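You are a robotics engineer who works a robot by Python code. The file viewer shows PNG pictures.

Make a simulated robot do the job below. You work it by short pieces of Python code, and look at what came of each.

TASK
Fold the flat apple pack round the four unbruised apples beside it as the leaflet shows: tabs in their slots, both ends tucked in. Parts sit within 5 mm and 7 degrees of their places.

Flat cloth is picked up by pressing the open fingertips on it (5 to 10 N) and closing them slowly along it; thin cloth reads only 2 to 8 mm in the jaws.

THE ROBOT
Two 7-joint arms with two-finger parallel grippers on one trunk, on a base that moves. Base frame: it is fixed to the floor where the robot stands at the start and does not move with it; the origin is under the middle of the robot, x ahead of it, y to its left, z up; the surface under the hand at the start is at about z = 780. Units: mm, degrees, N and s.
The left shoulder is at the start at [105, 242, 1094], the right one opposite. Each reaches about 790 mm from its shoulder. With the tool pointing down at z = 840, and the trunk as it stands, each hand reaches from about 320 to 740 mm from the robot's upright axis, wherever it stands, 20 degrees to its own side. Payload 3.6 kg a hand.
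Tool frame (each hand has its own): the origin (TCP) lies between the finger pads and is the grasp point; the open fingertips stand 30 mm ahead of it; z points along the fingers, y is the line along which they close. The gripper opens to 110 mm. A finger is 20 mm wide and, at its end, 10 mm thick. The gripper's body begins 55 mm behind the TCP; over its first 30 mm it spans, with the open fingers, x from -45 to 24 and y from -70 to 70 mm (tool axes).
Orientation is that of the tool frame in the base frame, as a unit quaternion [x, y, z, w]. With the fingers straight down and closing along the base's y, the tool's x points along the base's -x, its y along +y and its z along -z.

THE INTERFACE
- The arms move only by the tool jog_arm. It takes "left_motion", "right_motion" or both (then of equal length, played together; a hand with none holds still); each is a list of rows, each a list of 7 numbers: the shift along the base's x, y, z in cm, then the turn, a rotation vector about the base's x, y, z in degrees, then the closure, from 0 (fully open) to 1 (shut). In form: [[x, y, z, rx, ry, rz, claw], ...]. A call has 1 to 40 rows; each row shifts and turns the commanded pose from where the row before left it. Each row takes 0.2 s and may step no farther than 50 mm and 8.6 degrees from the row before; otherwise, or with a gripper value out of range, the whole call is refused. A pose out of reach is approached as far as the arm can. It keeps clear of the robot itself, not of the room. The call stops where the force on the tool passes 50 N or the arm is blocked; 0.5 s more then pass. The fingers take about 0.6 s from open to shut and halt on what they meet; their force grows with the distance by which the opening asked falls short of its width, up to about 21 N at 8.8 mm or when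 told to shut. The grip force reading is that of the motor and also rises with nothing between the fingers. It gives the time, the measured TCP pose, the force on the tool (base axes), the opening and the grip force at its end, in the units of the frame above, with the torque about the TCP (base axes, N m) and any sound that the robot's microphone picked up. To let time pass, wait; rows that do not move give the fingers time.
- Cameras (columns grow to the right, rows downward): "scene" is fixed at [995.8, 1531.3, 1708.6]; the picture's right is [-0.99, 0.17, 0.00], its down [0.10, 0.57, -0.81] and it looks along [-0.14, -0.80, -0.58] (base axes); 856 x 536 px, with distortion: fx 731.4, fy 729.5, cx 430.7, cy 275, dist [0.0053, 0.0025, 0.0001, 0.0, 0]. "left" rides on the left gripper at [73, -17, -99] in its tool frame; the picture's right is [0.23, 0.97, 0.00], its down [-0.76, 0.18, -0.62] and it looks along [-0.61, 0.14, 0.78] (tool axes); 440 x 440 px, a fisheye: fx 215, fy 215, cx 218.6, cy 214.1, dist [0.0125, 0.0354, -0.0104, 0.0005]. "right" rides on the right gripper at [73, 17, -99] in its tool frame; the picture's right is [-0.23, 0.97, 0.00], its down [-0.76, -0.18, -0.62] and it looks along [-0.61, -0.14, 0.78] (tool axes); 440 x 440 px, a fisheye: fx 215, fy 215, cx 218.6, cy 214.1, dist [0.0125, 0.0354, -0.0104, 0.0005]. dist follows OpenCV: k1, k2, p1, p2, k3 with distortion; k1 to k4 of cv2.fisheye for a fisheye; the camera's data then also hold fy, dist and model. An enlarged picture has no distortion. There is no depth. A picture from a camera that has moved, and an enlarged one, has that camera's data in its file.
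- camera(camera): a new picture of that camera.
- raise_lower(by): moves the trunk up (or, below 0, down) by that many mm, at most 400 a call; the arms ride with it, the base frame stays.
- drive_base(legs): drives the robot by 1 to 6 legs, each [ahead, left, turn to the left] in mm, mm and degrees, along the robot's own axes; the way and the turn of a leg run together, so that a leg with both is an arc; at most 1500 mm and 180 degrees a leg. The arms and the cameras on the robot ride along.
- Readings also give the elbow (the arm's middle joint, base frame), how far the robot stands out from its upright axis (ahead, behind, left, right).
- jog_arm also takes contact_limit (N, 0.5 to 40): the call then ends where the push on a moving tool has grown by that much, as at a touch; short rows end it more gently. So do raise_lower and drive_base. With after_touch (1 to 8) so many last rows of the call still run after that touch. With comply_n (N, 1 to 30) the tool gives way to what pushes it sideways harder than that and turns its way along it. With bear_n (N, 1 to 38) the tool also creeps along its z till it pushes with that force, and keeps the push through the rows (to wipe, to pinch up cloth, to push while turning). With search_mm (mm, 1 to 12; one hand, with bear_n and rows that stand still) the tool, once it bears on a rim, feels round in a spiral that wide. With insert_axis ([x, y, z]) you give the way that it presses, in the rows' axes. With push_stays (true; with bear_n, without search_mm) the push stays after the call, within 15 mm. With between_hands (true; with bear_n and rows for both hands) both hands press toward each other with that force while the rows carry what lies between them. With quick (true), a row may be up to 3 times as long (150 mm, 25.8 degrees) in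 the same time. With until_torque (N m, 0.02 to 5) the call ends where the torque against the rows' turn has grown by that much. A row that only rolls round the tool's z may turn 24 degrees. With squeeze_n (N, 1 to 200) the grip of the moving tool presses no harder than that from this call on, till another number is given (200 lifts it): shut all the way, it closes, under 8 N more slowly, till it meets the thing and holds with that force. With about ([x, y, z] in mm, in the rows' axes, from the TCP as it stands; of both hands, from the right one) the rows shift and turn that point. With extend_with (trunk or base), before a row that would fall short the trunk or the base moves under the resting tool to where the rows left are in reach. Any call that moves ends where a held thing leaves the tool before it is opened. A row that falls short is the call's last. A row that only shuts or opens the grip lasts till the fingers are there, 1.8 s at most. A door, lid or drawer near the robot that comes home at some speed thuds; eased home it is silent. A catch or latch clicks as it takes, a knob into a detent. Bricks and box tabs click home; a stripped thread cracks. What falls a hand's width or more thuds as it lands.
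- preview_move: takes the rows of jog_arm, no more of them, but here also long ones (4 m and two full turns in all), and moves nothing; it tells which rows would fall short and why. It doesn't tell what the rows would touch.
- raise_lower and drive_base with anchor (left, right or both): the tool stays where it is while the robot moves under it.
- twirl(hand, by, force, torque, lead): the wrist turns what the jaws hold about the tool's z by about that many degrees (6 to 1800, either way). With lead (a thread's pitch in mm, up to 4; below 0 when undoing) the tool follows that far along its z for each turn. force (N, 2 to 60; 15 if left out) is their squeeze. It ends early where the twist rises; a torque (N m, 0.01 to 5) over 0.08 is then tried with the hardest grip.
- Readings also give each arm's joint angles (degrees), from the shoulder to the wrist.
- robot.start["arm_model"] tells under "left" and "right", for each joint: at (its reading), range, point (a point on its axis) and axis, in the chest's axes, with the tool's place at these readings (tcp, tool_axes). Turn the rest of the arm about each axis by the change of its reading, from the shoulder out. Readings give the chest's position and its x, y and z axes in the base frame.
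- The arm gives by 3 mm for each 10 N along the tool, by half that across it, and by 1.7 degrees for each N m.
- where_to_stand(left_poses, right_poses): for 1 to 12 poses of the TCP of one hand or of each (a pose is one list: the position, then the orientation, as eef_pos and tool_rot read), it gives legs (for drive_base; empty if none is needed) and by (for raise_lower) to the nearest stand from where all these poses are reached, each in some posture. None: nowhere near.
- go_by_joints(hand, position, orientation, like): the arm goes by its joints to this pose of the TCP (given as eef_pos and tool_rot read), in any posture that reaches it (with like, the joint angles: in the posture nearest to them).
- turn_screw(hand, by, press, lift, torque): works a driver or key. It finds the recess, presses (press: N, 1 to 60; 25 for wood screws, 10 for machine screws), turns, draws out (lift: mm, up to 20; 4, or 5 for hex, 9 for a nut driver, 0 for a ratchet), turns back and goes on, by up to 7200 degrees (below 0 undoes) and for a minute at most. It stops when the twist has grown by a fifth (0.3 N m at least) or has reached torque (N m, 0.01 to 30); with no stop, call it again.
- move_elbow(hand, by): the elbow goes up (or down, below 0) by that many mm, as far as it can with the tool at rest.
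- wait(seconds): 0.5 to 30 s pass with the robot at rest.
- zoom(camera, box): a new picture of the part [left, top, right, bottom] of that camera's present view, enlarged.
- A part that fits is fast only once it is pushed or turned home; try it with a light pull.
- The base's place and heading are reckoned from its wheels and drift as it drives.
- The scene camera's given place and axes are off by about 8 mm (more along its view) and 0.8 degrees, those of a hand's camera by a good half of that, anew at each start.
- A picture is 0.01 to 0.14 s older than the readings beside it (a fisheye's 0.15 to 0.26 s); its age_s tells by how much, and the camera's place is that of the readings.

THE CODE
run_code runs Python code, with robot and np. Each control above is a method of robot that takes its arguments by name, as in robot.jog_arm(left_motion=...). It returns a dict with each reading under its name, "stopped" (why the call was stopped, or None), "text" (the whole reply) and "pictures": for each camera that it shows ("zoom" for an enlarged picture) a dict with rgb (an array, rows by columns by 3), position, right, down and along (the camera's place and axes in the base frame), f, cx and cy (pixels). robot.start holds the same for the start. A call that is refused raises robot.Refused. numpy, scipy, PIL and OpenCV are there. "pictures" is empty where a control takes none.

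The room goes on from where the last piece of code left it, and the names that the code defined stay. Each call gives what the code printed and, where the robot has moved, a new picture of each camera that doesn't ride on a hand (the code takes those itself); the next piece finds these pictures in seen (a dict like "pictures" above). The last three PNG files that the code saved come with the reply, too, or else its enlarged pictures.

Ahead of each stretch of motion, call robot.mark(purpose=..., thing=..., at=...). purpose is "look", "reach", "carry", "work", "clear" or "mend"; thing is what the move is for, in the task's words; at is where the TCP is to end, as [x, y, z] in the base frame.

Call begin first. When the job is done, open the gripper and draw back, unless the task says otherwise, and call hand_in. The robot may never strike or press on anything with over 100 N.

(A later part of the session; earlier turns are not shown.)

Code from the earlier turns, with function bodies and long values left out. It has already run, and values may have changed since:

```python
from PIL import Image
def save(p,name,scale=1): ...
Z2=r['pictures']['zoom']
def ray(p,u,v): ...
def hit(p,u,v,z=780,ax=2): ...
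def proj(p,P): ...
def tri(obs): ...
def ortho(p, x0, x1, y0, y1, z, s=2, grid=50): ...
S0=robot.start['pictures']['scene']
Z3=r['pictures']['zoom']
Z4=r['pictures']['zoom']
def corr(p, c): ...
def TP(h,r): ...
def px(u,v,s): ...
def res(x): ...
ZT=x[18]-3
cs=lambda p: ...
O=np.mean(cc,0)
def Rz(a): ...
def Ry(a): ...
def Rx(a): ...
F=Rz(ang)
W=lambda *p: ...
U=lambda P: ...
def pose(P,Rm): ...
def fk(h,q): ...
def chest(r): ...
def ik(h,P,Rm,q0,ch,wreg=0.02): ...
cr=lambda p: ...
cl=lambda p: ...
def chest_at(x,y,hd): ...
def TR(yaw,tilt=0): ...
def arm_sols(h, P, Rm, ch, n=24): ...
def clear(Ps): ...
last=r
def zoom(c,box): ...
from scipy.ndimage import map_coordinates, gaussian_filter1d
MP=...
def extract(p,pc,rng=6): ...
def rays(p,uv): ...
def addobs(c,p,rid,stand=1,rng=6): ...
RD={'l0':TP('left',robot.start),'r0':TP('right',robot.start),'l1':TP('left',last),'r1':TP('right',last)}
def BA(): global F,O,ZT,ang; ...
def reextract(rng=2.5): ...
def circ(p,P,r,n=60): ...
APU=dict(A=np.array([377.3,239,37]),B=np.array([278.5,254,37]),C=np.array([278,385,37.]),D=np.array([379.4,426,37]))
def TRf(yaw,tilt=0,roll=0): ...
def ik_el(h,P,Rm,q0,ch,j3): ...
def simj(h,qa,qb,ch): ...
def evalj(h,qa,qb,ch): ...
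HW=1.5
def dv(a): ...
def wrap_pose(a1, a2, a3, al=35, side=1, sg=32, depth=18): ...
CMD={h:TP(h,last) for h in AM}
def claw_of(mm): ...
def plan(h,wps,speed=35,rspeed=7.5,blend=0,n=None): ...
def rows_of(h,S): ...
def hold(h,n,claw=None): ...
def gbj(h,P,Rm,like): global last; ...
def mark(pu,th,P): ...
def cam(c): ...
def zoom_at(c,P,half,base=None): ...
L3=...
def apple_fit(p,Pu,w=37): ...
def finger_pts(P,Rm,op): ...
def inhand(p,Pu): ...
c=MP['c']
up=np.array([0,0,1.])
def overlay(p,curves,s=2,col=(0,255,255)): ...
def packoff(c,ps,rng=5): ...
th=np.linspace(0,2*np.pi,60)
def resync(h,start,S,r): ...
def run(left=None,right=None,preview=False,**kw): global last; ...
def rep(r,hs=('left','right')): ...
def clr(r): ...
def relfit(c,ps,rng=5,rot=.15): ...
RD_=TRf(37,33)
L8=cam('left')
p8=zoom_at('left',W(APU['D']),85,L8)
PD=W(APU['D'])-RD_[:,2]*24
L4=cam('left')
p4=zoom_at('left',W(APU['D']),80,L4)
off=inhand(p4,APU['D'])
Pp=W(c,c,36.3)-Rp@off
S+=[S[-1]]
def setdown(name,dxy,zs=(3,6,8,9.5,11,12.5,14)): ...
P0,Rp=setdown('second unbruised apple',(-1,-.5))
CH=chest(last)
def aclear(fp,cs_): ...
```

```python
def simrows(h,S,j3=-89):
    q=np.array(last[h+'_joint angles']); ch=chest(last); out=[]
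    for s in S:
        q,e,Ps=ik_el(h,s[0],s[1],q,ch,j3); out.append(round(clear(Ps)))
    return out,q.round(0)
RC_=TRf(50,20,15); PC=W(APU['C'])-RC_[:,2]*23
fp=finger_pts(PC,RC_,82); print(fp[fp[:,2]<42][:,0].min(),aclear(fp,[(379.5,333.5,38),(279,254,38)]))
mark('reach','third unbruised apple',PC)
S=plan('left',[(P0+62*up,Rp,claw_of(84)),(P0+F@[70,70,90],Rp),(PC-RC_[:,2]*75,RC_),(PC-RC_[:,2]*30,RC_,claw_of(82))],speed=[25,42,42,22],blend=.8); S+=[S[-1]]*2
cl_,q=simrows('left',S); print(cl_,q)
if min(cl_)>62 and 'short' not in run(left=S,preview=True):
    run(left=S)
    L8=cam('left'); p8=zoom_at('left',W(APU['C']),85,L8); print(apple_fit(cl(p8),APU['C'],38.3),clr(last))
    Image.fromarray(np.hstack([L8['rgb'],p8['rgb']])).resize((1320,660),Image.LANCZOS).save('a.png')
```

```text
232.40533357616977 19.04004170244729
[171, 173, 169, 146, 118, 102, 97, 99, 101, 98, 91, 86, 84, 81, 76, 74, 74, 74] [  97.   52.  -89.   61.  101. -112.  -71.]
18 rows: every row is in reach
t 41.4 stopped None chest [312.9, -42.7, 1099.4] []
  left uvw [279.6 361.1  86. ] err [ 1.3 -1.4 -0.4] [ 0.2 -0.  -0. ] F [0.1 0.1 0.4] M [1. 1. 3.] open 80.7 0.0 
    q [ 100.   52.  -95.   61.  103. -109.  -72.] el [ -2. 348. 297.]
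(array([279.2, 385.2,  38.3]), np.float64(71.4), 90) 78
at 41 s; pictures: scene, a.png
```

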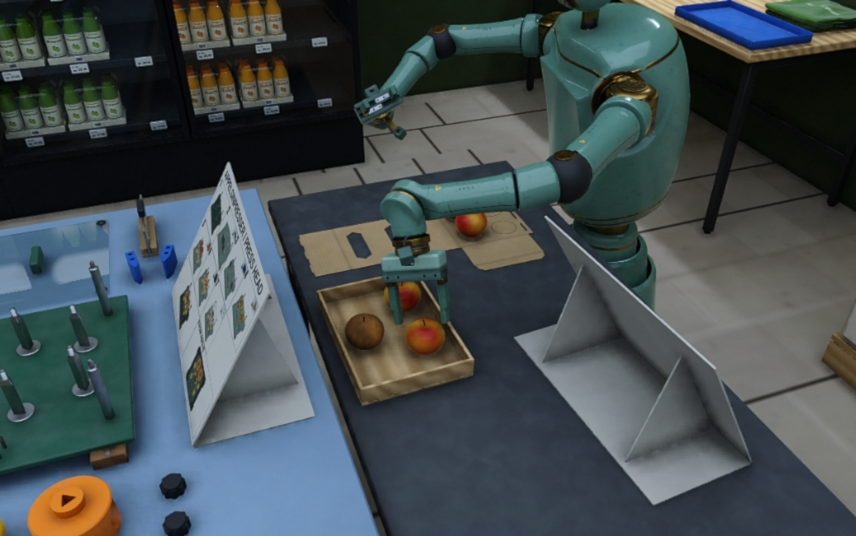

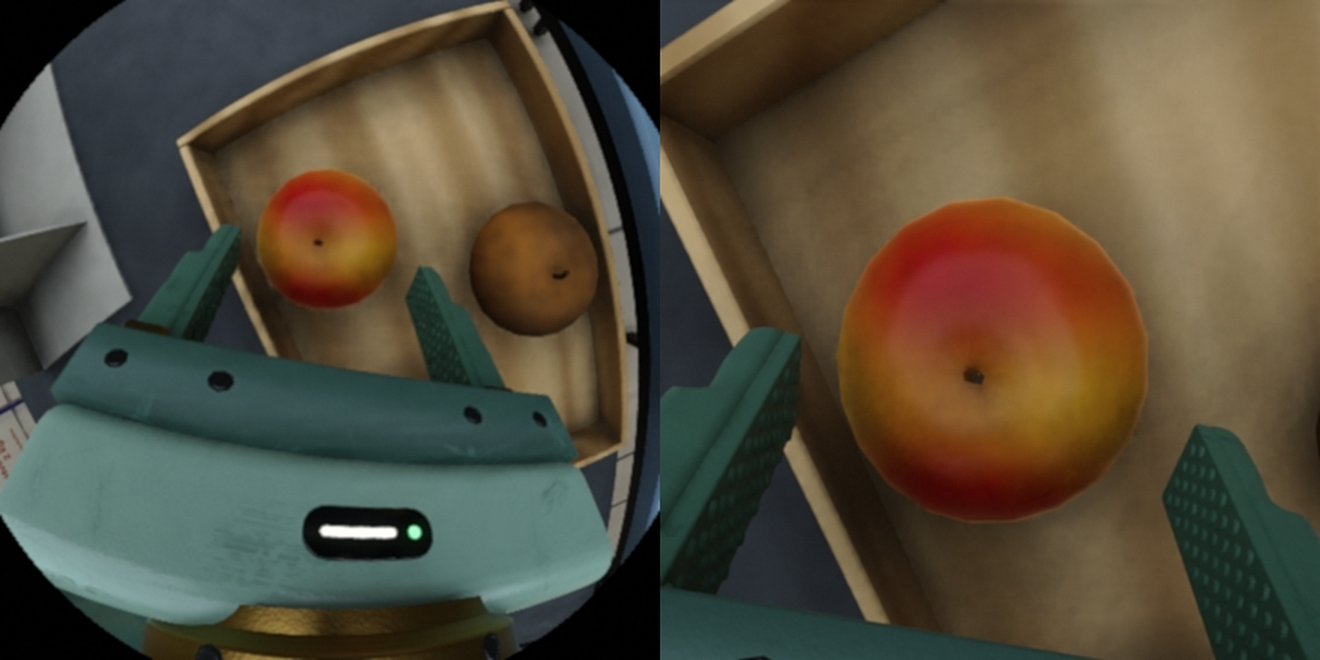

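```python
def sync(h): CMD[h]=(TP(h,last)[0],CMD[h][1])
sync('left'); APU['C']=np.array([279.2,385.2,38.3]); PC=W(APU['C'])-RC_[:,2]*23
mark('reach','third unbruised apple',PC)
S=plan('left',[(PC,RC_)],speed=13); S+=[S[-1],(PC,RC_,1.0)]
run(left=S)
L4=cam('left'); p4=zoom_at('left',W(APU['C']),80,L4); off=inhand(p4,APU['C']); print(off)
assert 66<last['left_opening']<75 and not last['stopped']
off[1]*=.5
Rp=TRf(135,20,15); Pp=W(-c,-c,35.5)-Rp@off
mark('carry','third unbruised apple',Pp)
S=plan('left',[(PC+45*up,RC_),(PC+F@[0,-25,92],RC_),(Pp+F@[100,110,95],TRf(110,20,15)),(Pp+F@[0,0,85],Rp),(Pp+10*up,Rp)],speed=[25,35,42,42,25],blend=.8); S+=[S[-1]]*2
cl_,q=simrows('left',S,-100); print(cl_,q)
if min(cl_)>62 and 'short' not in run(left=S,preview=True):
    run(left=S)
    L5=cam('left'); g=relfit('left',[L5]); P,Rm=TP('left',last); print('apple',U(P+Rm@off),'rel',U(P+Rm@off+g(L5)['position']-cl(L5)['position']))
    Xa=U(P+Rp@off); ps=zoom_at('scene',W(Xa),40,S0)
    Image.fromarray(overlay(cs(ps),[Xa+np.stack([36.2*np.cos(th),36.2*np.sin(th),0*th],1),[Xa+[0,0,25],Xa+[0,0,45]]],1.2)).save('a.png'); save(L5,'b.png',1.5)
```

```text
t 43.5 stopped None chest [313.0, -42.7, 1099.4] []
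  left uvw [279.  376.5  58.4] err [ 0.2  0.9 -0.7] [0.1 0.3 0. ] F [-0.1 -0.6  0.1] M [ 3. -1.  1.] open 69.8 11.3 
    q [  97.   52.  -94.   58.  100. -104.  -76.] el [ -2. 346. 288.]
[-1.  -1.8 22.3]
[74, 78, 88, 98, 106, 110, 114, 118, 121, 125, 131, 139, 148, 158, 170, 183, 186, 180, 175, 174, 174, 174] [ 100.   29. -100.  114.  137.  -98.   80.]
22 rows: every row is in reach
t 48.0 stopped None chest [313.0, -42.1, 1098.7] []
  left uvw [-31.2 -40.1  66.5] err [1.4 1.5 0.7] [-0.  -0.1 -0.3] F [ 0.5  0.5 -0.5] M [-1. -2. -3.] open 69.9 12.0 
    q [ 118.   23. -120.  115.  141.  -77.   64.] el [ 50. 205. 371.]
relfit [ 1.96  1.4   1.47 -0.    0.19  0.08] 65 61
apple [-40.4 -40.2  46.1] rel [-38.4 -38.8  47.6]
at 48 s; pictures: scene, a.png, b.png
```

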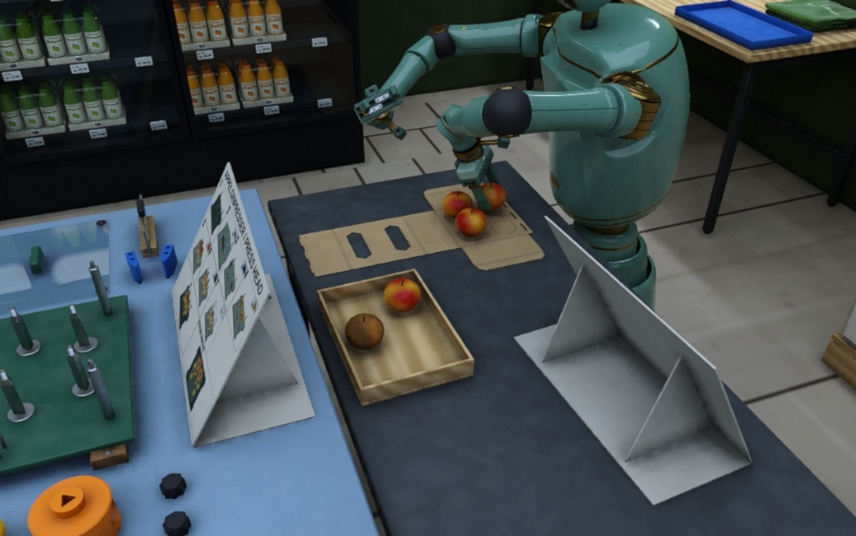

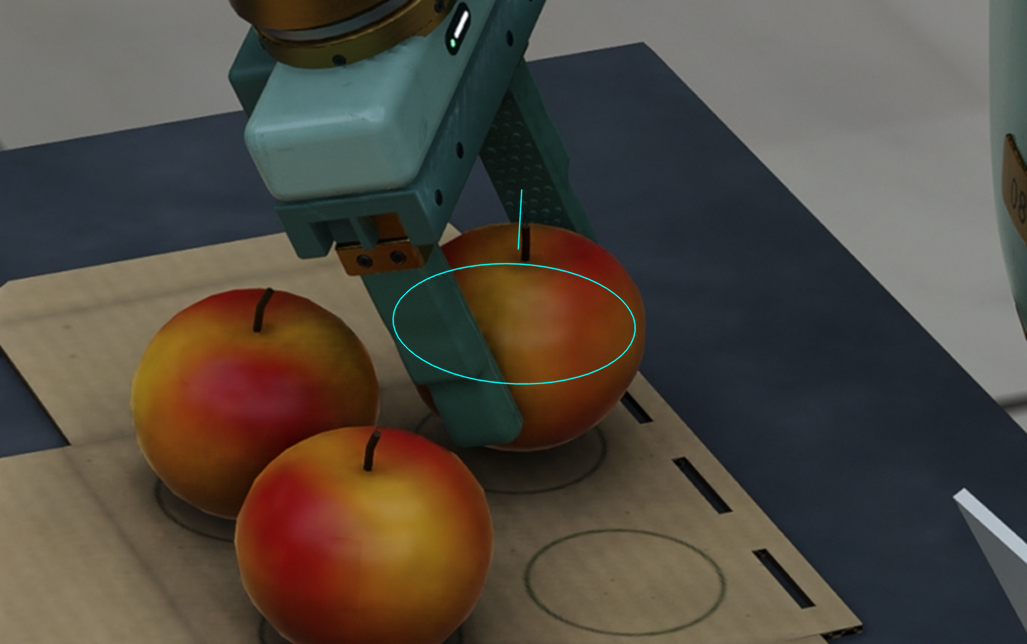

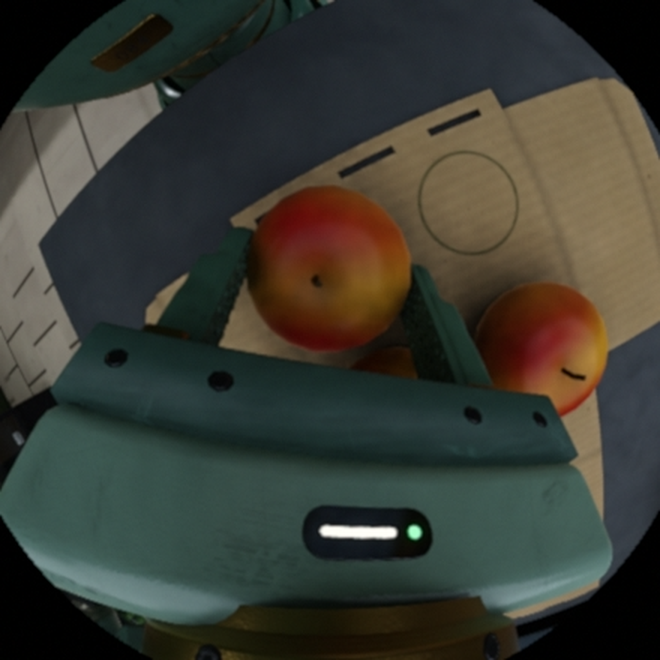

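```python
last=robot.wait(seconds=0.5); rep(last,('left',))
L5=cam('left'); p5=zoom('left',[150,40,370,260]); g=relfit('left',[L5,p5]); P,Rm=TP('left',last); print('apple',U(P+Rm@off),'rel',U(P+Rm@off+g(L5)['position']-cl(L5)['position']))
X,e=tri([(g(L5),*px(318,279,1.5)),(cs(ps),*px(525,261,1.2))]); print(U(X),e)
X,e=tri([(g(L5),*px(562,369,1.5)),(cs(ps),*px(367,470,1.2))]); print(U(X),e)
print(U(hit(cs(ps),*px(257,331,1.2),ZT+60)))
RD['l9']=TP('left',last); print([addobs('left',p,'l9',1,5) for p in (L5,p5)])
save(p5,'a.png',2)
```

```text
t 48.5 stopped None chest [313.0, -42.1, 1098.7] []
  left uvw [-31.2 -40.   66.7] err [1.4 1.6 0.9] [-0.  -0.1 -0.3] F [ 0.   0.8 -0.3] M [-2. -2.  1.] open 69.9 12.2 
    q [ 118.   23. -120.  115.  141.  -77.   64.] el [ 50. 205. 371.]
relfit [ 2.08  1.56  0.82 -0.03  0.1   0.13] 95 87
apple [-40.4 -40.1  46.3] rel [-38.3 -38.6  47.2]
[-41.8 -39.1  67.5] [0.5682381256608202, 0.5682381256608312]
[41.4 41.  57.4] [0.10579352368267954, 0.10579352368268893]
[ 43.2 -39.   60. ]
[63, 32]
at 49 s; pictures: scene, a.png
```

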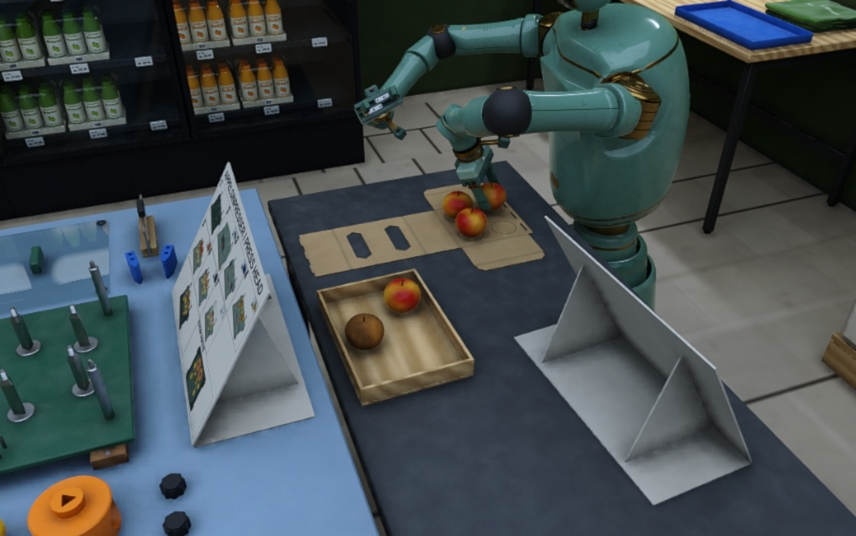

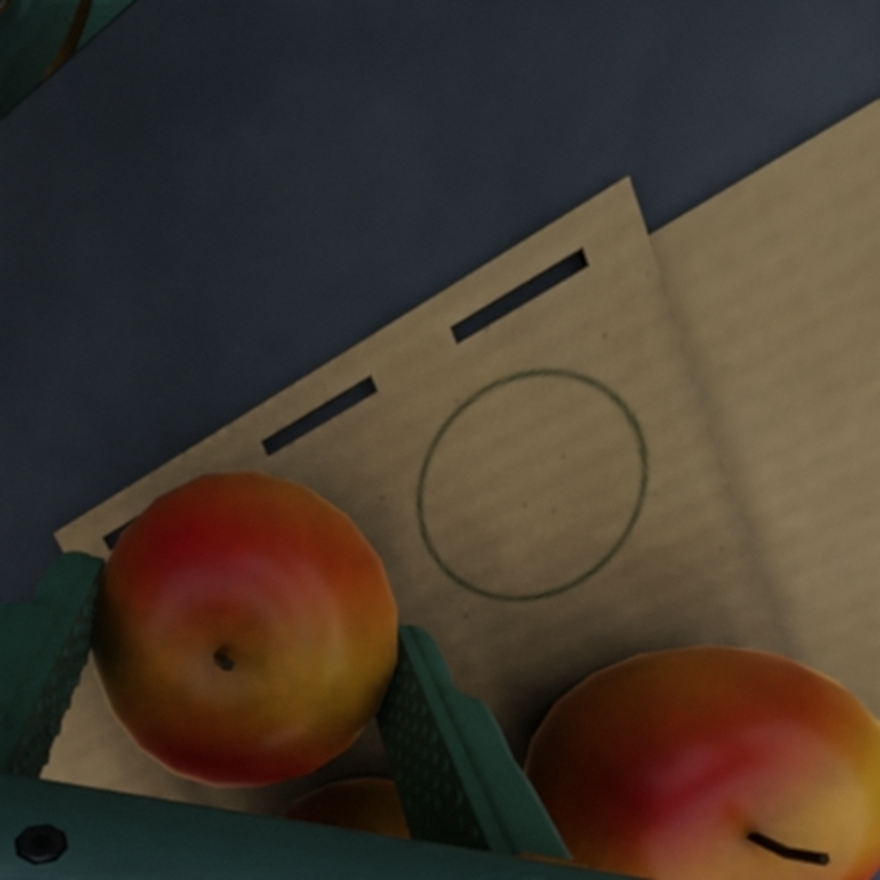

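```python
P0,Rp=setdown('third unbruised apple',(-1,-3))
APU['B']=np.array([279.6,254,38]); RB_=TRf(140,15,0); PB=W(APU['B'])-RB_[:,2]*23
fp=finger_pts(PB,RB_,82); print(fp[fp[:,2]<42][:,0].min(),aclear(fp,[(379.5,333.5,38)]))
mark('reach','fourth unbruised apple',PB)
S=plan('left',[(P0-Rp[:,2]*30+5*up,Rp,claw_of(82)),(P0-Rp[:,2]*40+40*up,Rp),(P0+F@[80,60,92],TRf(135,19,11)),(PB-RB_[:,2]*30+45*up,RB_),(PB-RB_[:,2]*30,RB_,claw_of(82))],speed=[22,30,42,42,22],blend=.7); S+=[S[-1]]*2
cl_,q=simrows('left',S); print(cl_,q,[round(aclear(finger_pts(s[0],s[1],82),[(c,c,35),(c,-c,35)])) for s in S[:5]])
if min(cl_)>62 and 'short' not in run(left=S,preview=True):
    run(left=S)
    L8=cam('left'); p8=zoom_at('left',W(APU['B']),85,L8); print(apple_fit(cl(p8),APU['B'],38),clr(last))
    Image.fromarray(np.hstack([L8['rgb'],p8['rgb']])).resize((1320,660),Image.LANCZOS).save('a.png')
```

```text
t 50.2 stopped stopped in row 6 (left hand): the force on the tool changed by as much as was asked; the commanded pose now lies on the row's line, as far along as the tool got chest [312.9, -42.1, 1098.7] []
  left uvw [-34.2 -44.9  58. ] err [-0.6 -0.2  0.2] [-0.  -0.1 -0.3] F [0.1 0.6 0.3] M [-2. -1.  1.] open 69.9 11.5 
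    q [ 117.   22. -121.  114.  140.  -76.   64.] el [ 51. 200. 366.]
apple at [-42.8 -44.8  37.5]
t 51.1 stopped None chest [312.9, -42.1, 1098.7] []
  left uvw [-35.4 -42.9  57.1] err [-1.9  1.7 -0.2] [-0.   0.2  0.2] F [ 0.9 -0.1 -0.2] M [-3. -1. -2.] open 81.1 0.0 
    q [ 116.   22. -121.  114.  140.  -75.   64.] el [ 51. 200. 366.]
238.03054255012904 36.28445653187548
[170, 172, 174, 169, 155, 142, 130, 122, 117, 115, 115, 119, 126, 141, 152, 151, 151, 151, 151] [  99.   34.  -89.   38.  126. -124.   17.] [10, 13, 23, 39, 38]
19 rows: every row is in reach
t 55.1 stopped None chest [312.9, -41.9, 1098.8] []
  left uvw [290.1 247.6  87.7] err [-0.   2.4 -1.5] [-0.1 -0.1 -0.1] F [-0.3 -0.2 -0.3] M [-1.  1.  1.] open 81.1 0.1 
    q [ 107.   33. -114.   38.  140. -113.   10.] el [ 44. 255. 321.]
(array([278.4, 253.9,  38. ]), np.float64(71.7), 88) 161
at 55 s; pictures: scene, a.png
```

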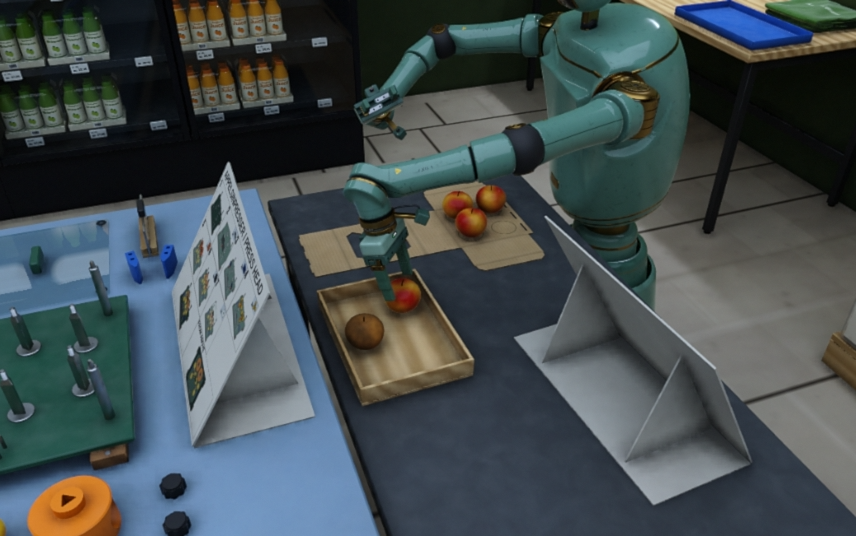

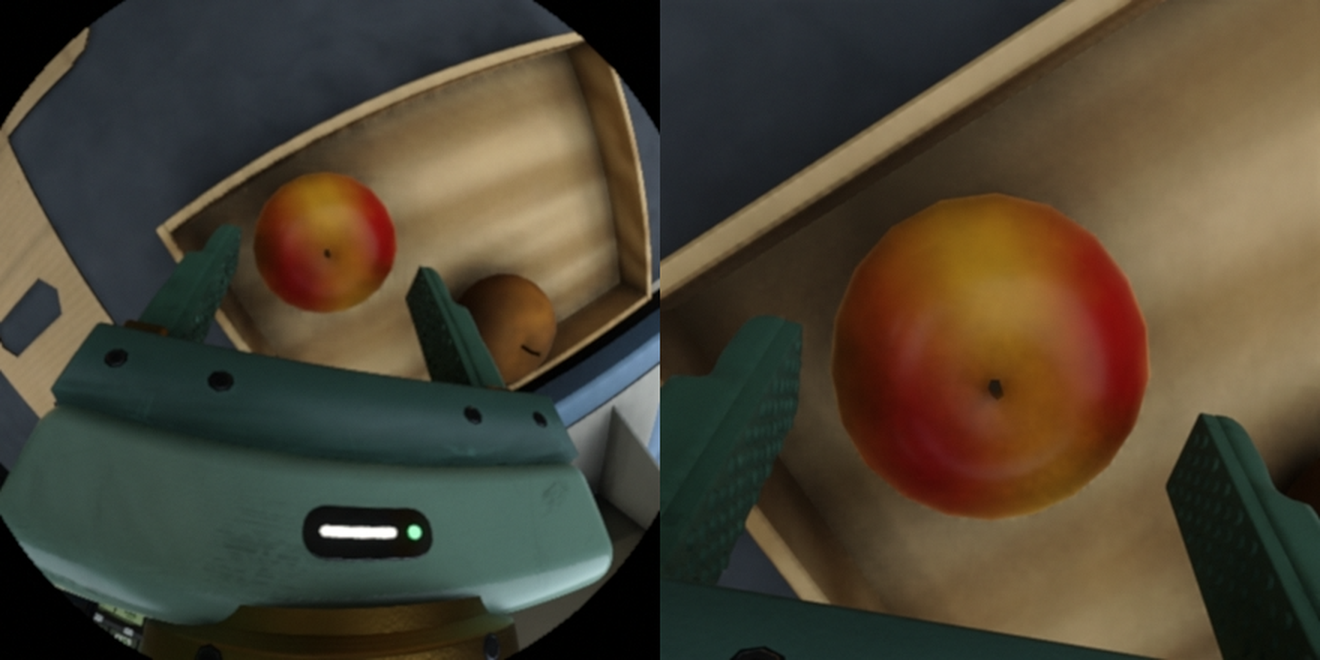

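```python
CMD['left']=(CMD['left'][0]+F@[-.2,1.3,-.3],CMD['left'][1])
APU['B']=np.array([278.6,253.4,37.5]); PB=W(APU['B'])-RB_[:,2]*23
ps0=zoom_at('scene',W(0,0,35),45,S0)
mark('reach','fourth unbruised apple',PB)
S=plan('left',[(PB,RB_)],speed=13); S+=[S[-1],(PB,RB_,1.0)]
run(left=S)
L4=cam('left'); p4=zoom_at('left',W(APU['B']),80,L4); off=inhand(p4,APU['B']); print(off)
assert 66<last['left_opening']<75 and not last['stopped']
Rp=TRf(135,15,0); Pp=W(-c,c,35.5)-Rp@off
mark('carry','fourth unbruised apple',Pp)
S=plan('left',[(PB+50*up,RB_),(PB+F@[-40,-30,92],RB_),(Pp+F@[0,0,92],Rp),(Pp+10*up,Rp)],speed=[25,35,42,25],blend=.8); S+=[S[-1]]*2
cl_,q=simrows('left',S,-100); print(cl_,q)
if min(cl_)>62 and 'short' not in run(left=S,preview=True):
    run(left=S)
    L5=cam('left'); g=relfit('left',[L5]); P,Rm=TP('left',last); print('apple',U(P+Rm@off),'rel',U(P+Rm@off+g(L5)['position']-cl(L5)['position']))
    Xa=U(CMD['left'][0]+Rp@off); ps=zoom_at('scene',W(-20,0,35),42,S0)
    Image.fromarray(overlay(cs(ps),[Xa+np.stack([36.2*np.cos(th),36.2*np.sin(th),0*th],1),[Xa+[0,0,22],Xa+[0,0,45]],[[-c,-c,57.4],[-c,-c,80]]],1.2)).save('a.png'); save(L5,'b.png',2)
    Image.fromarray(overlay(cs(ps0),[[[a,b,57.4],[a,b,80]] for a,b in ((c,c),(c,-c),(-c,-c))],1.2)).save('c.png')
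```

```text
t 57.2 stopped None chest [312.5, -42.1, 1098.9] []
  left uvw [283.6 250.4  59.5] err [ 0.4  0.8 -0.2] [-0.2  0.1 -0.1] F [-0.2  0.   2.4] M [-1.  0.  5.] open 71.7 11.9 
    q [ 104.   34. -113.   41.  136. -108.   10.] el [ 43. 265. 307.]
[ 0.3 -3.5 22.9]
[143, 143, 137, 131, 126, 123, 122, 123, 125, 128, 133, 143, 152, 146, 135, 126, 124, 124, 124] [ 100.   40. -100.  131.  128. -111.   92.]
19 rows: every row is in reach
t 61.1 stopped None chest [312.6, -42.6, 1099.2] []
  left uvw [-34.9  37.8  63.5] err [-0.1 -2.  -4. ] [-0.1 -0.  -0.1] F [-0.  -0.1 -1.7] M [-2. -2. -1.] open 71.7 12.1 
    q [ 120.   33. -123.  130.  124.  -85.   79.] el [ 34. 259. 380.]
relfit [ 0.81  1.43  1.83  0.03  0.07 -0.01] 25 22
apple [-41.9  39.7  41.5] rel [-41.   41.2  43.3]
at 61 s; pictures: scene, a.png, b.png, c.png
```

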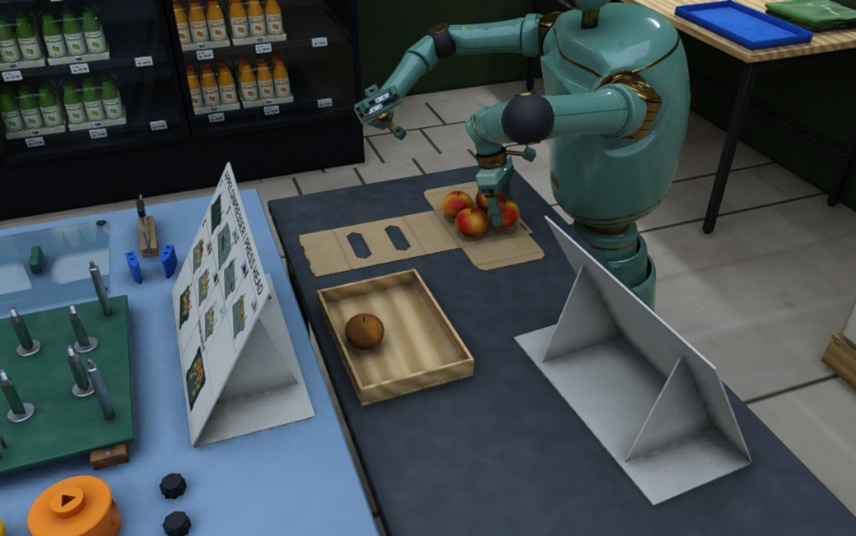

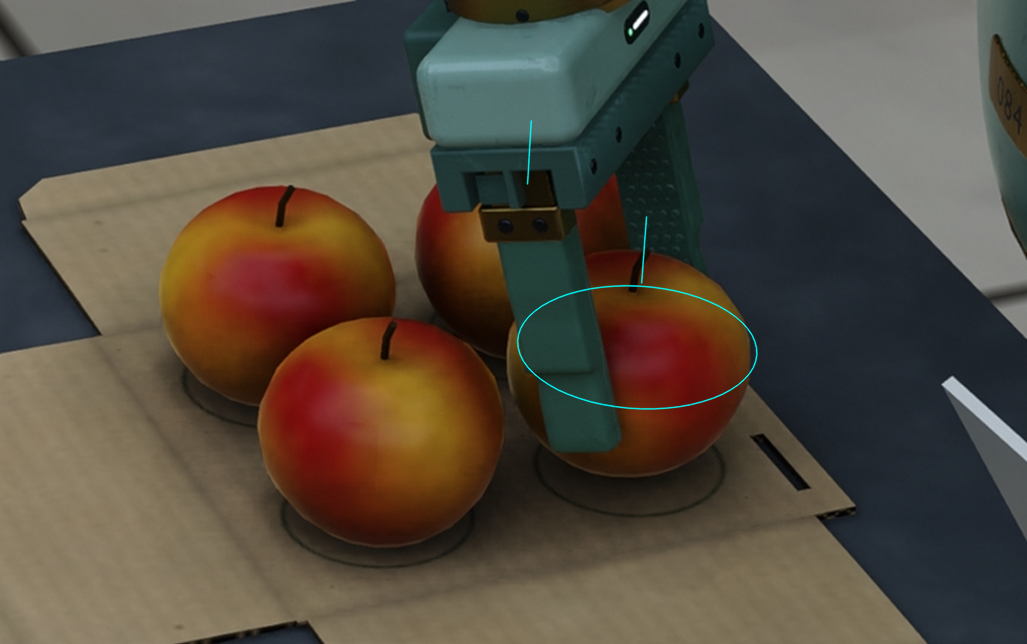

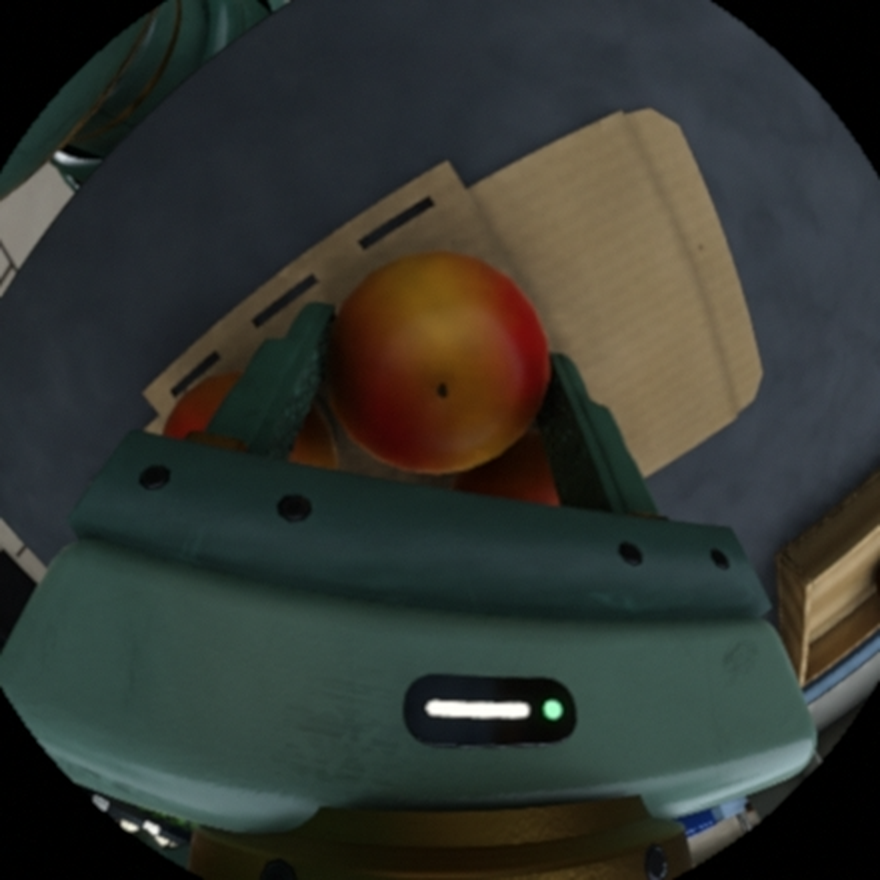

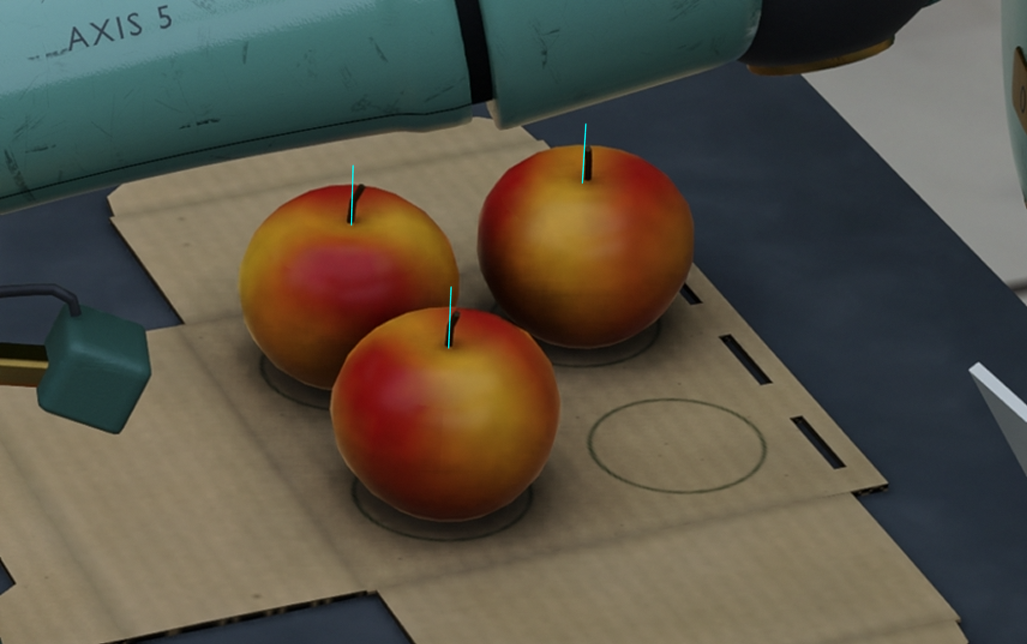

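```python
X,e=tri([(g(L5),*px(441,391,2)),(cs(ps),*px(633,292,1.2))]); X=U(X); print(X,e)
d=np.array([-c,c])-X[:2]; assert np.abs(d).max()<5
dz=X[2]-57.4
P0,Rp=setdown('fourth unbruised apple',d*.9,zs=(dz*.3,dz*.6,dz-1.5,dz,dz+1.5,dz+3,dz+4.5))
UB=(MP['w1b']+MP['w2a'])/2; RG=TRf(90,0,0); PG=W(UB,-20,30)
mark('reach','top panel of the apple pack',PG)
S=plan('left',[(P0-Rp[:,2]*30+35*up,Rp,claw_of(82)),(P0+F@[90,-20,80],TRf(125,12,0)),(PG+50*up,RG),(PG+10*up,RG,claw_of(80))],speed=[24,40,42,20],blend=.7); S+=[S[-1]]*2
cl_,q=simrows('left',S); print(cl_,q,[round(aclear(finger_pts(s[0],s[1],82),[(c,c,35),(c,-c,35),(-c,-c,35)])) for s in S[:9]])
if min(cl_)>62 and 'short' not in run(left=S,preview=True):
    run(left=S)
    L8=cam('left'); p8=zoom_at('left',W(UB,0,3),100,L8); g=relfit('left',[L8,p8]); RD['l10']=TP('left',last)
    Image.fromarray(np.hstack([L8['rgb'],p8['rgb']])).resize((1320,660),Image.LANCZOS).save('a.png')
```

```text
[-38.1  41.9  65.7] [1.1242146532362498, 1.1242146532360726]
t 63.0 stopped stopped in row 7 (left hand): the force on the tool changed by as much as was asked; the commanded pose now lies on the row's line, as far along as the tool got chest [312.6, -42.6, 1099.2] []
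  left uvw [-38.6  39.7  57.8] err [-0.3 -0.1  0. ] [-0.1 -0.  -0.1] F [ 0.5 -0.1 -1.3] M [-3. -1. -2.] open 71.7 11.5 
    q [ 119.   33. -123.  131.  122.  -84.   80.] el [ 36. 257. 374.]
apple at [-45.2  41.7  35.8]
t 64.2 stopped None chest [312.6, -42.7, 1099.2] []
  left uvw [-38.   39.9  57.5] err [0.2 0.1 0.2] [0.  0.1 0. ] F [-0.2  0.3  0.2] M [ 2. -2. -1.] open 80.6 0.1 
    q [ 119.   33. -123.  131.  122.  -84.   80.] el [ 36. 257. 374.]
[116, 120, 126, 132, 140, 146, 153, 164, 179, 200, 215, 218, 219, 219, 219] [  94.   20.  -89.   62.  114. -101.   -7.] [15, 21, 31, 31, 42, 39, 33, 47, 74]
15 rows: every row is in reach
t 67.5 stopped None chest [312.7, -42.6, 1099.2] []
  left uvw [252.8 -20.9  38.5] err [-0.6 -0.9 -1.5] [-0.1 -0.1  0.2] F [ 0.4 -0.2  0.7] M [ 3. -2.  2.] open 80.6 0.1 
    q [ 99.  20. -99.  62. 119. -94. -10.] el [ 59. 186. 284.]
relfit [ 0.72  1.1  -0.56 -0.01  0.18 -0.12] 94 88
at 68 s; pictures: scene, a.png
```

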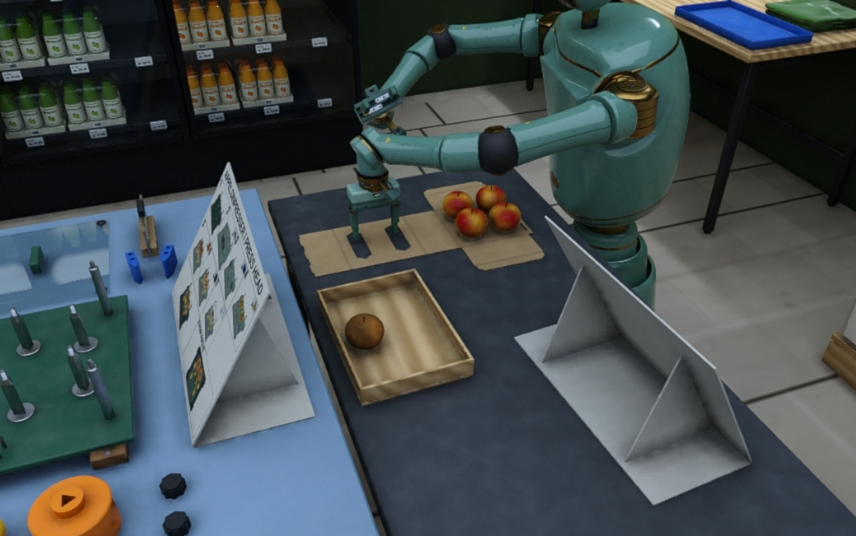

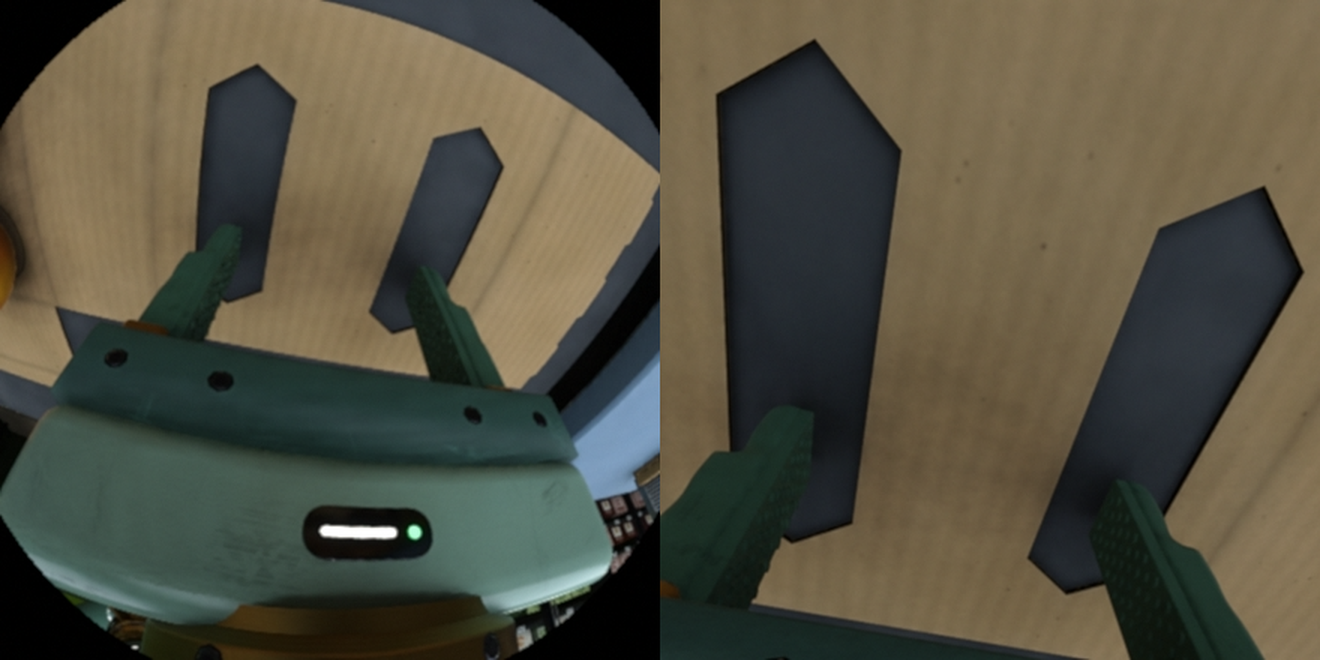

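```python
ps=zoom_at('scene',W(0,0,35),45,S0); Image.fromarray(overlay(cs(ps),[[[a,b,57.4],[a,b,80]] for a in (c,-c) for b in (c,-c)],1.2)).save('a.png')
def crease(pc,ax,x0,rng):
    xs=np.arange(x0-10,x0+10,.25); acc=0
    for t in np.linspace(*rng,40):
        Q=np.zeros((len(xs),3)); Q[:,ax]=xs; Q[:,1-ax]=t; Q[:,2]=3; uv=proj(pc,O+Q@F.T); acc=acc+map_coordinates(pc['rgb'][...,0].astype(float),[uv[:,1],uv[:,0]],order=1)
    acc=acc-np.linspace(acc[:8].mean(),acc[-8:].mean(),len(xs)); w=np.clip(-acc-.4*(-acc).max(),0,None); return round(float((xs*w).sum()/w.sum()),2)
print('hand',[crease(g(L8),0,x,(10,70)) for x in (86,167,340)])
print('scene',crease(cs(Z2),0,86,(-70,70)),[crease(cs(Z3),0,x,(-70,30)) for x in (167,340)],[crease(cs(Z2),1,x,(-70,70)) for x in (-165,-86,86,165)])
print('slot',[U(hit(cs(Z4),*px(u,v,1.7),ZT+3)) for u,v in ((936,49),(962,44),(1051,147),(1026,153))], 'wall end',[U(hit(cs(Z3),*px(u,v,1.7),ZT+3)) for u,v in ((147,315),(320,741),(302,700),(270,620))])
mark('reach','top panel of the apple pack',PG)
Pq=CMD['left'][0]
r=run(left=[(Pq-z*up,RG,claw_of(o)) for z,o in ((3,76),(5.5,70),(7,68),(8,68),(9,68),(10,68),(11,68),(12,68))],contact_limit=3)
L8=cam('left'); g=relfit('left',[L8])
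```

```text
hand [86.56, 166.69, 339.45]
scene 86.61 [166.58, 339.72] [-163.45, -85.99, 86.61, 164.35]
slot [array([-84.5,  39.1,   3. ]), array([-89.2,  39.1,   3. ]), array([-89. ,  72.6,   3. ]), array([-84.4,  72.8,   3. ])] wall end [array([418.6, -86.2,   3. ]), array([418.4,  86.2,   3. ]), array([418.7,  70.7,   3. ]), array([418.7,  39.9,   3. ])]
t 69.6 stopped stopped in row 8 (left hand): the force on the tool changed by as much as was asked; the commanded pose now lies on the row's line, as far along as the tool got chest [312.6, -42.7, 1099.2] []
  left uvw [254.8 -20.8  30.2] err [ 1.4 -0.8  0. ] [0.  0.  0.2] F [-0.  -0.1  0.9] M [ 1. -2.  3.] open 67.7 0.0 
    q [ 98.  20. -99.  61. 118. -93. -10.] el [ 56. 184. 281.]
relfit [ 0.29  1.76  0.5   0.04  0.12 -0.13] 46 42
at 70 s; pictures: scene, a.png
```

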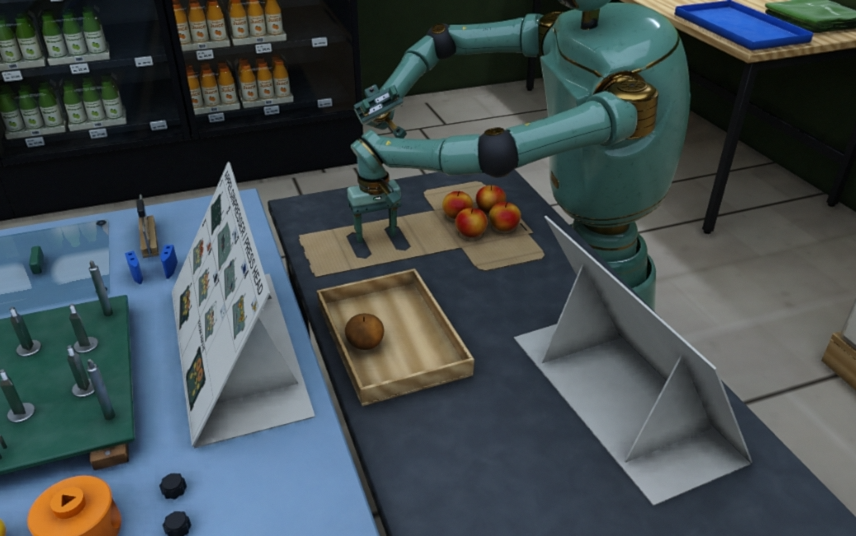

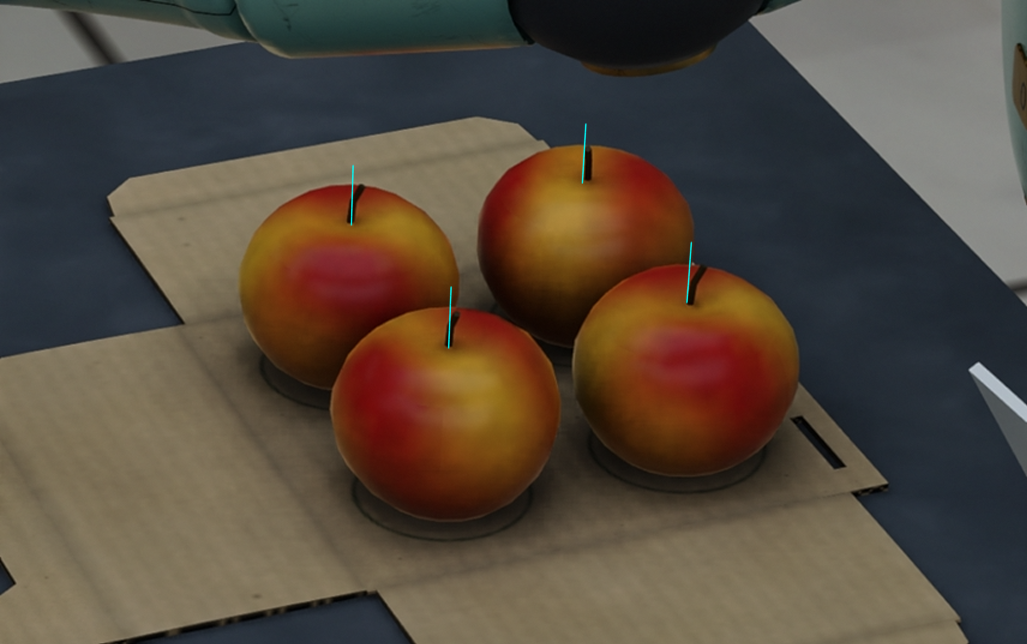

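```python
HB=86.6; LB=80.05; LT=173.2; LFW=78.8
CMD['left']=(CMD['left'][0]+F@[1.3,0,0],RG)
PG=W(UB,-20,30.0)
mark('reach','top panel of the apple pack',PG)
run(left=[(PG,RG,claw_of(64)),(PG,RG,claw_of(60)),(PG,RG,1.0)],squeeze_n=20)
assert 50<last['left_opening']<60
Hb=W(HB,0,HW)
def lift_pose(a):
    Rr=F@Ry(-a)@F.T; return Hb+Rr@(PG-Hb),Rr@RG,1.0
mark('work','back wall of the apple pack',lift_pose(70)[0])
run(left=[lift_pose(a) for a in range(5,76,5)],preview=True)
run(left=[lift_pose(a) for a in (1,3,6,10,14,18,20,20,20)])
def strip(a1,a2,a3):
    H1=np.array([HB,0,HW]); H2=H1+LB*dv(a1); H3=H2+LT*dv(a2); H4=H3+LFW*dv(a3); v=np.array([0,86.5,0])
    return [[H1+v,H2+v,H3+v,H4+v,H4-v,H3-v,H2-v,H1-v],[H2+v,H2-v],[H3+v,H3-v]]
base=[[[86.6,86.5,3],[-97.3,86.5,3],[-97.3,-86.5,3],[86.6,-86.5,3]],[[83.4,86.5,3],[83.4,164,3],[-83.4,164,3],[-83.4,86.5,3]]]
ps=zoom_at('scene',W(160,40,50),90,S0); Image.fromarray(overlay(cs(ps),strip(20,20,20)+base,1.6)).save('a.png')
```

```text
t 70.8 stopped None chest [312.7, -42.8, 1099.2] []
  left uvw [251.2 -20.1  30.3] err [-2.2 -0.1  0.3] [ 0.1 -0.1  0.2] F [ 1.5 -1.1  1.6] M [ 1. -4.  0.] open 54.8 20.4 
    q [ 98.  20. -99.  62. 118. -93. -10.] el [ 56. 185. 278.]
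15 rows: every row is in reach
t 72.9 stopped None chest [312.7, -42.6, 1099.2] []
  left uvw [232.  -20.4  85. ] err [-1.6 -0.4 -0.3] [ 0.1 -0.   0. ] F [ 1.1 -0.6 -1.3] M [ -9. -14.  -2.] open 54.8 20.6 
    q [ 106.   30. -102.   91.   97.  -87.   12.] el [ 48. 237. 317.]
at 73 s; pictures: scene, a.png
```

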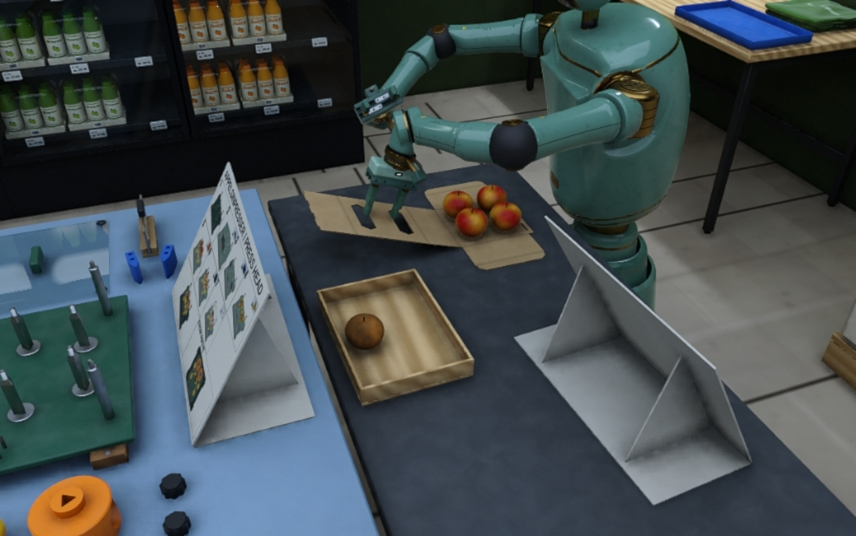

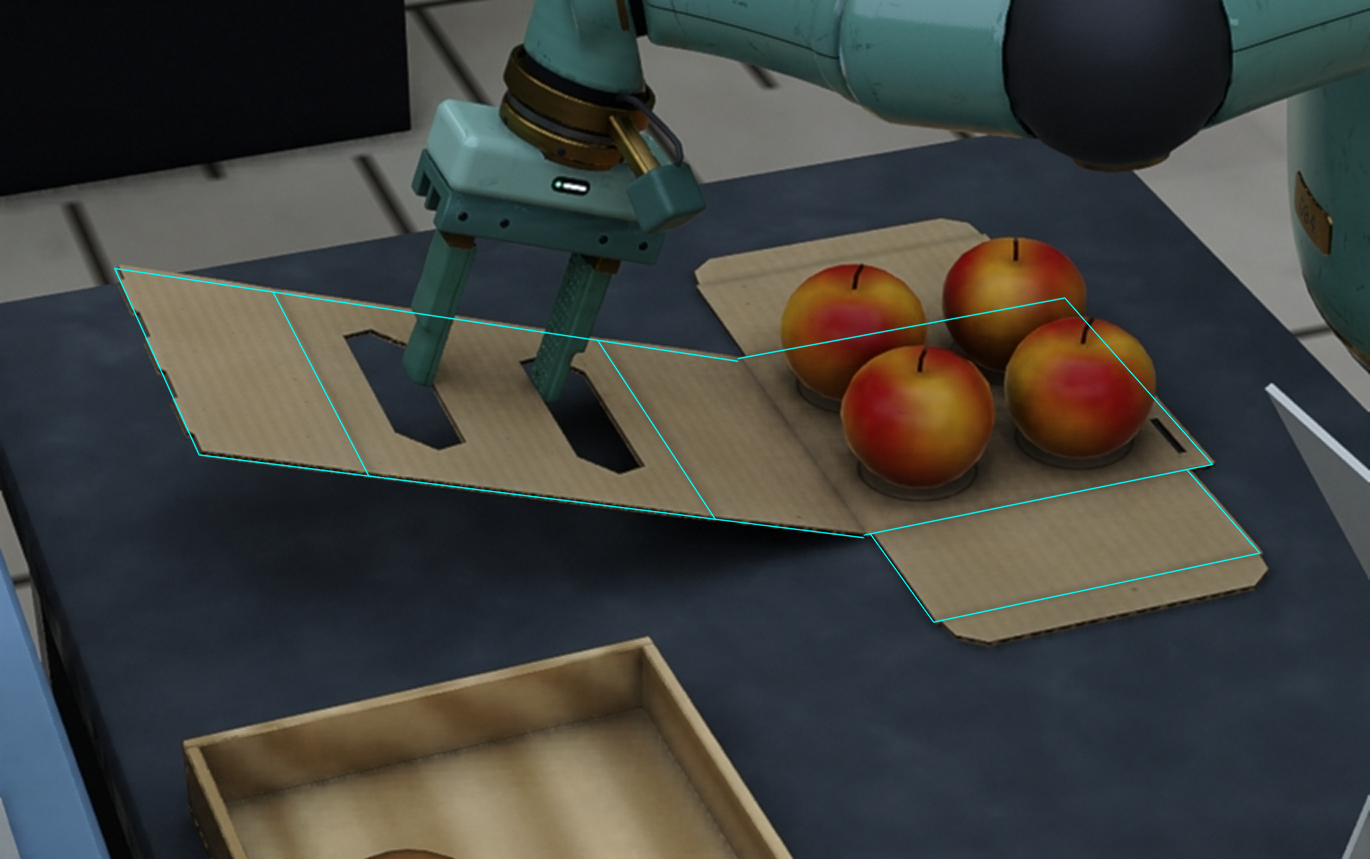

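```python
CMD['left']=(CMD['left'][0]+F@[-1.0,0,0],CMD['left'][1])
mark('work','back wall of the apple pack',lift_pose(70)[0])
run(left=[lift_pose(a) for a in (22,26,31,36,41,46,51,56,61,65,68,70,70,70)])
last=robot.wait(seconds=1.0); rep(last)
def mom(h,r,Hp):
    P=TP(h,r)[0]; return (F.T@(np.cross((P-Hp)/1000,r[h+'_ft_force'])+r[h+'_wrist_torque']))*1000
print(mom('left',last,Hb))
ps=zoom_at('scene',W(80,20,150),100,S0); Image.fromarray(overlay(cs(ps),strip(70,70,70)+base,1.6)).save('a.png')
R9=cam('right'); Image.fromarray(overlay(cr(R9),strip(70,70,70)+base,2)).save('b.png')
```

```text
t 75.7 stopped None chest [312.9, -42.6, 1098.8] []
  left uvw [117.6 -20.5 166.8] err [ 0.7 -0.5 -1.2] [-0.2  0.1  0.1] F [ 0.7 -0.5 -1.4] M [-25. -11.  11.] open 54.8 21.5 
    q [ 113.   26. -118.  137.   74. -140.   87.] el [ 51. 220. 348.]
t 76.7 stopped None chest [312.9, -42.7, 1098.8] []
  left uvw [117.7 -20.5 166.8] err [ 0.8 -0.5 -1.2] [-0.2  0.1  0.1] F [ 1.5 -1.  -0.5] M [-25. -11.  13.] open 54.8 20.9 
    q [ 113.   26. -118.  137.   74. -140.   87.] el [ 51. 220. 348.]
  right uvw [ 176.6 -213.2  254. ] err [-0.7 -0.1 -0. ] [ 0.   0.2 -0. ] F [ 0.   0.6 -0.2] M [ 2. -0.  3.] open 58.8 0.0 
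    q [  97.   31. -110.   76.   31.   81.   40.] el [ -87. -500.  271.]
[-82.5 148.1 129.8]
at 77 s; pictures: scene, a.png, b.png
```

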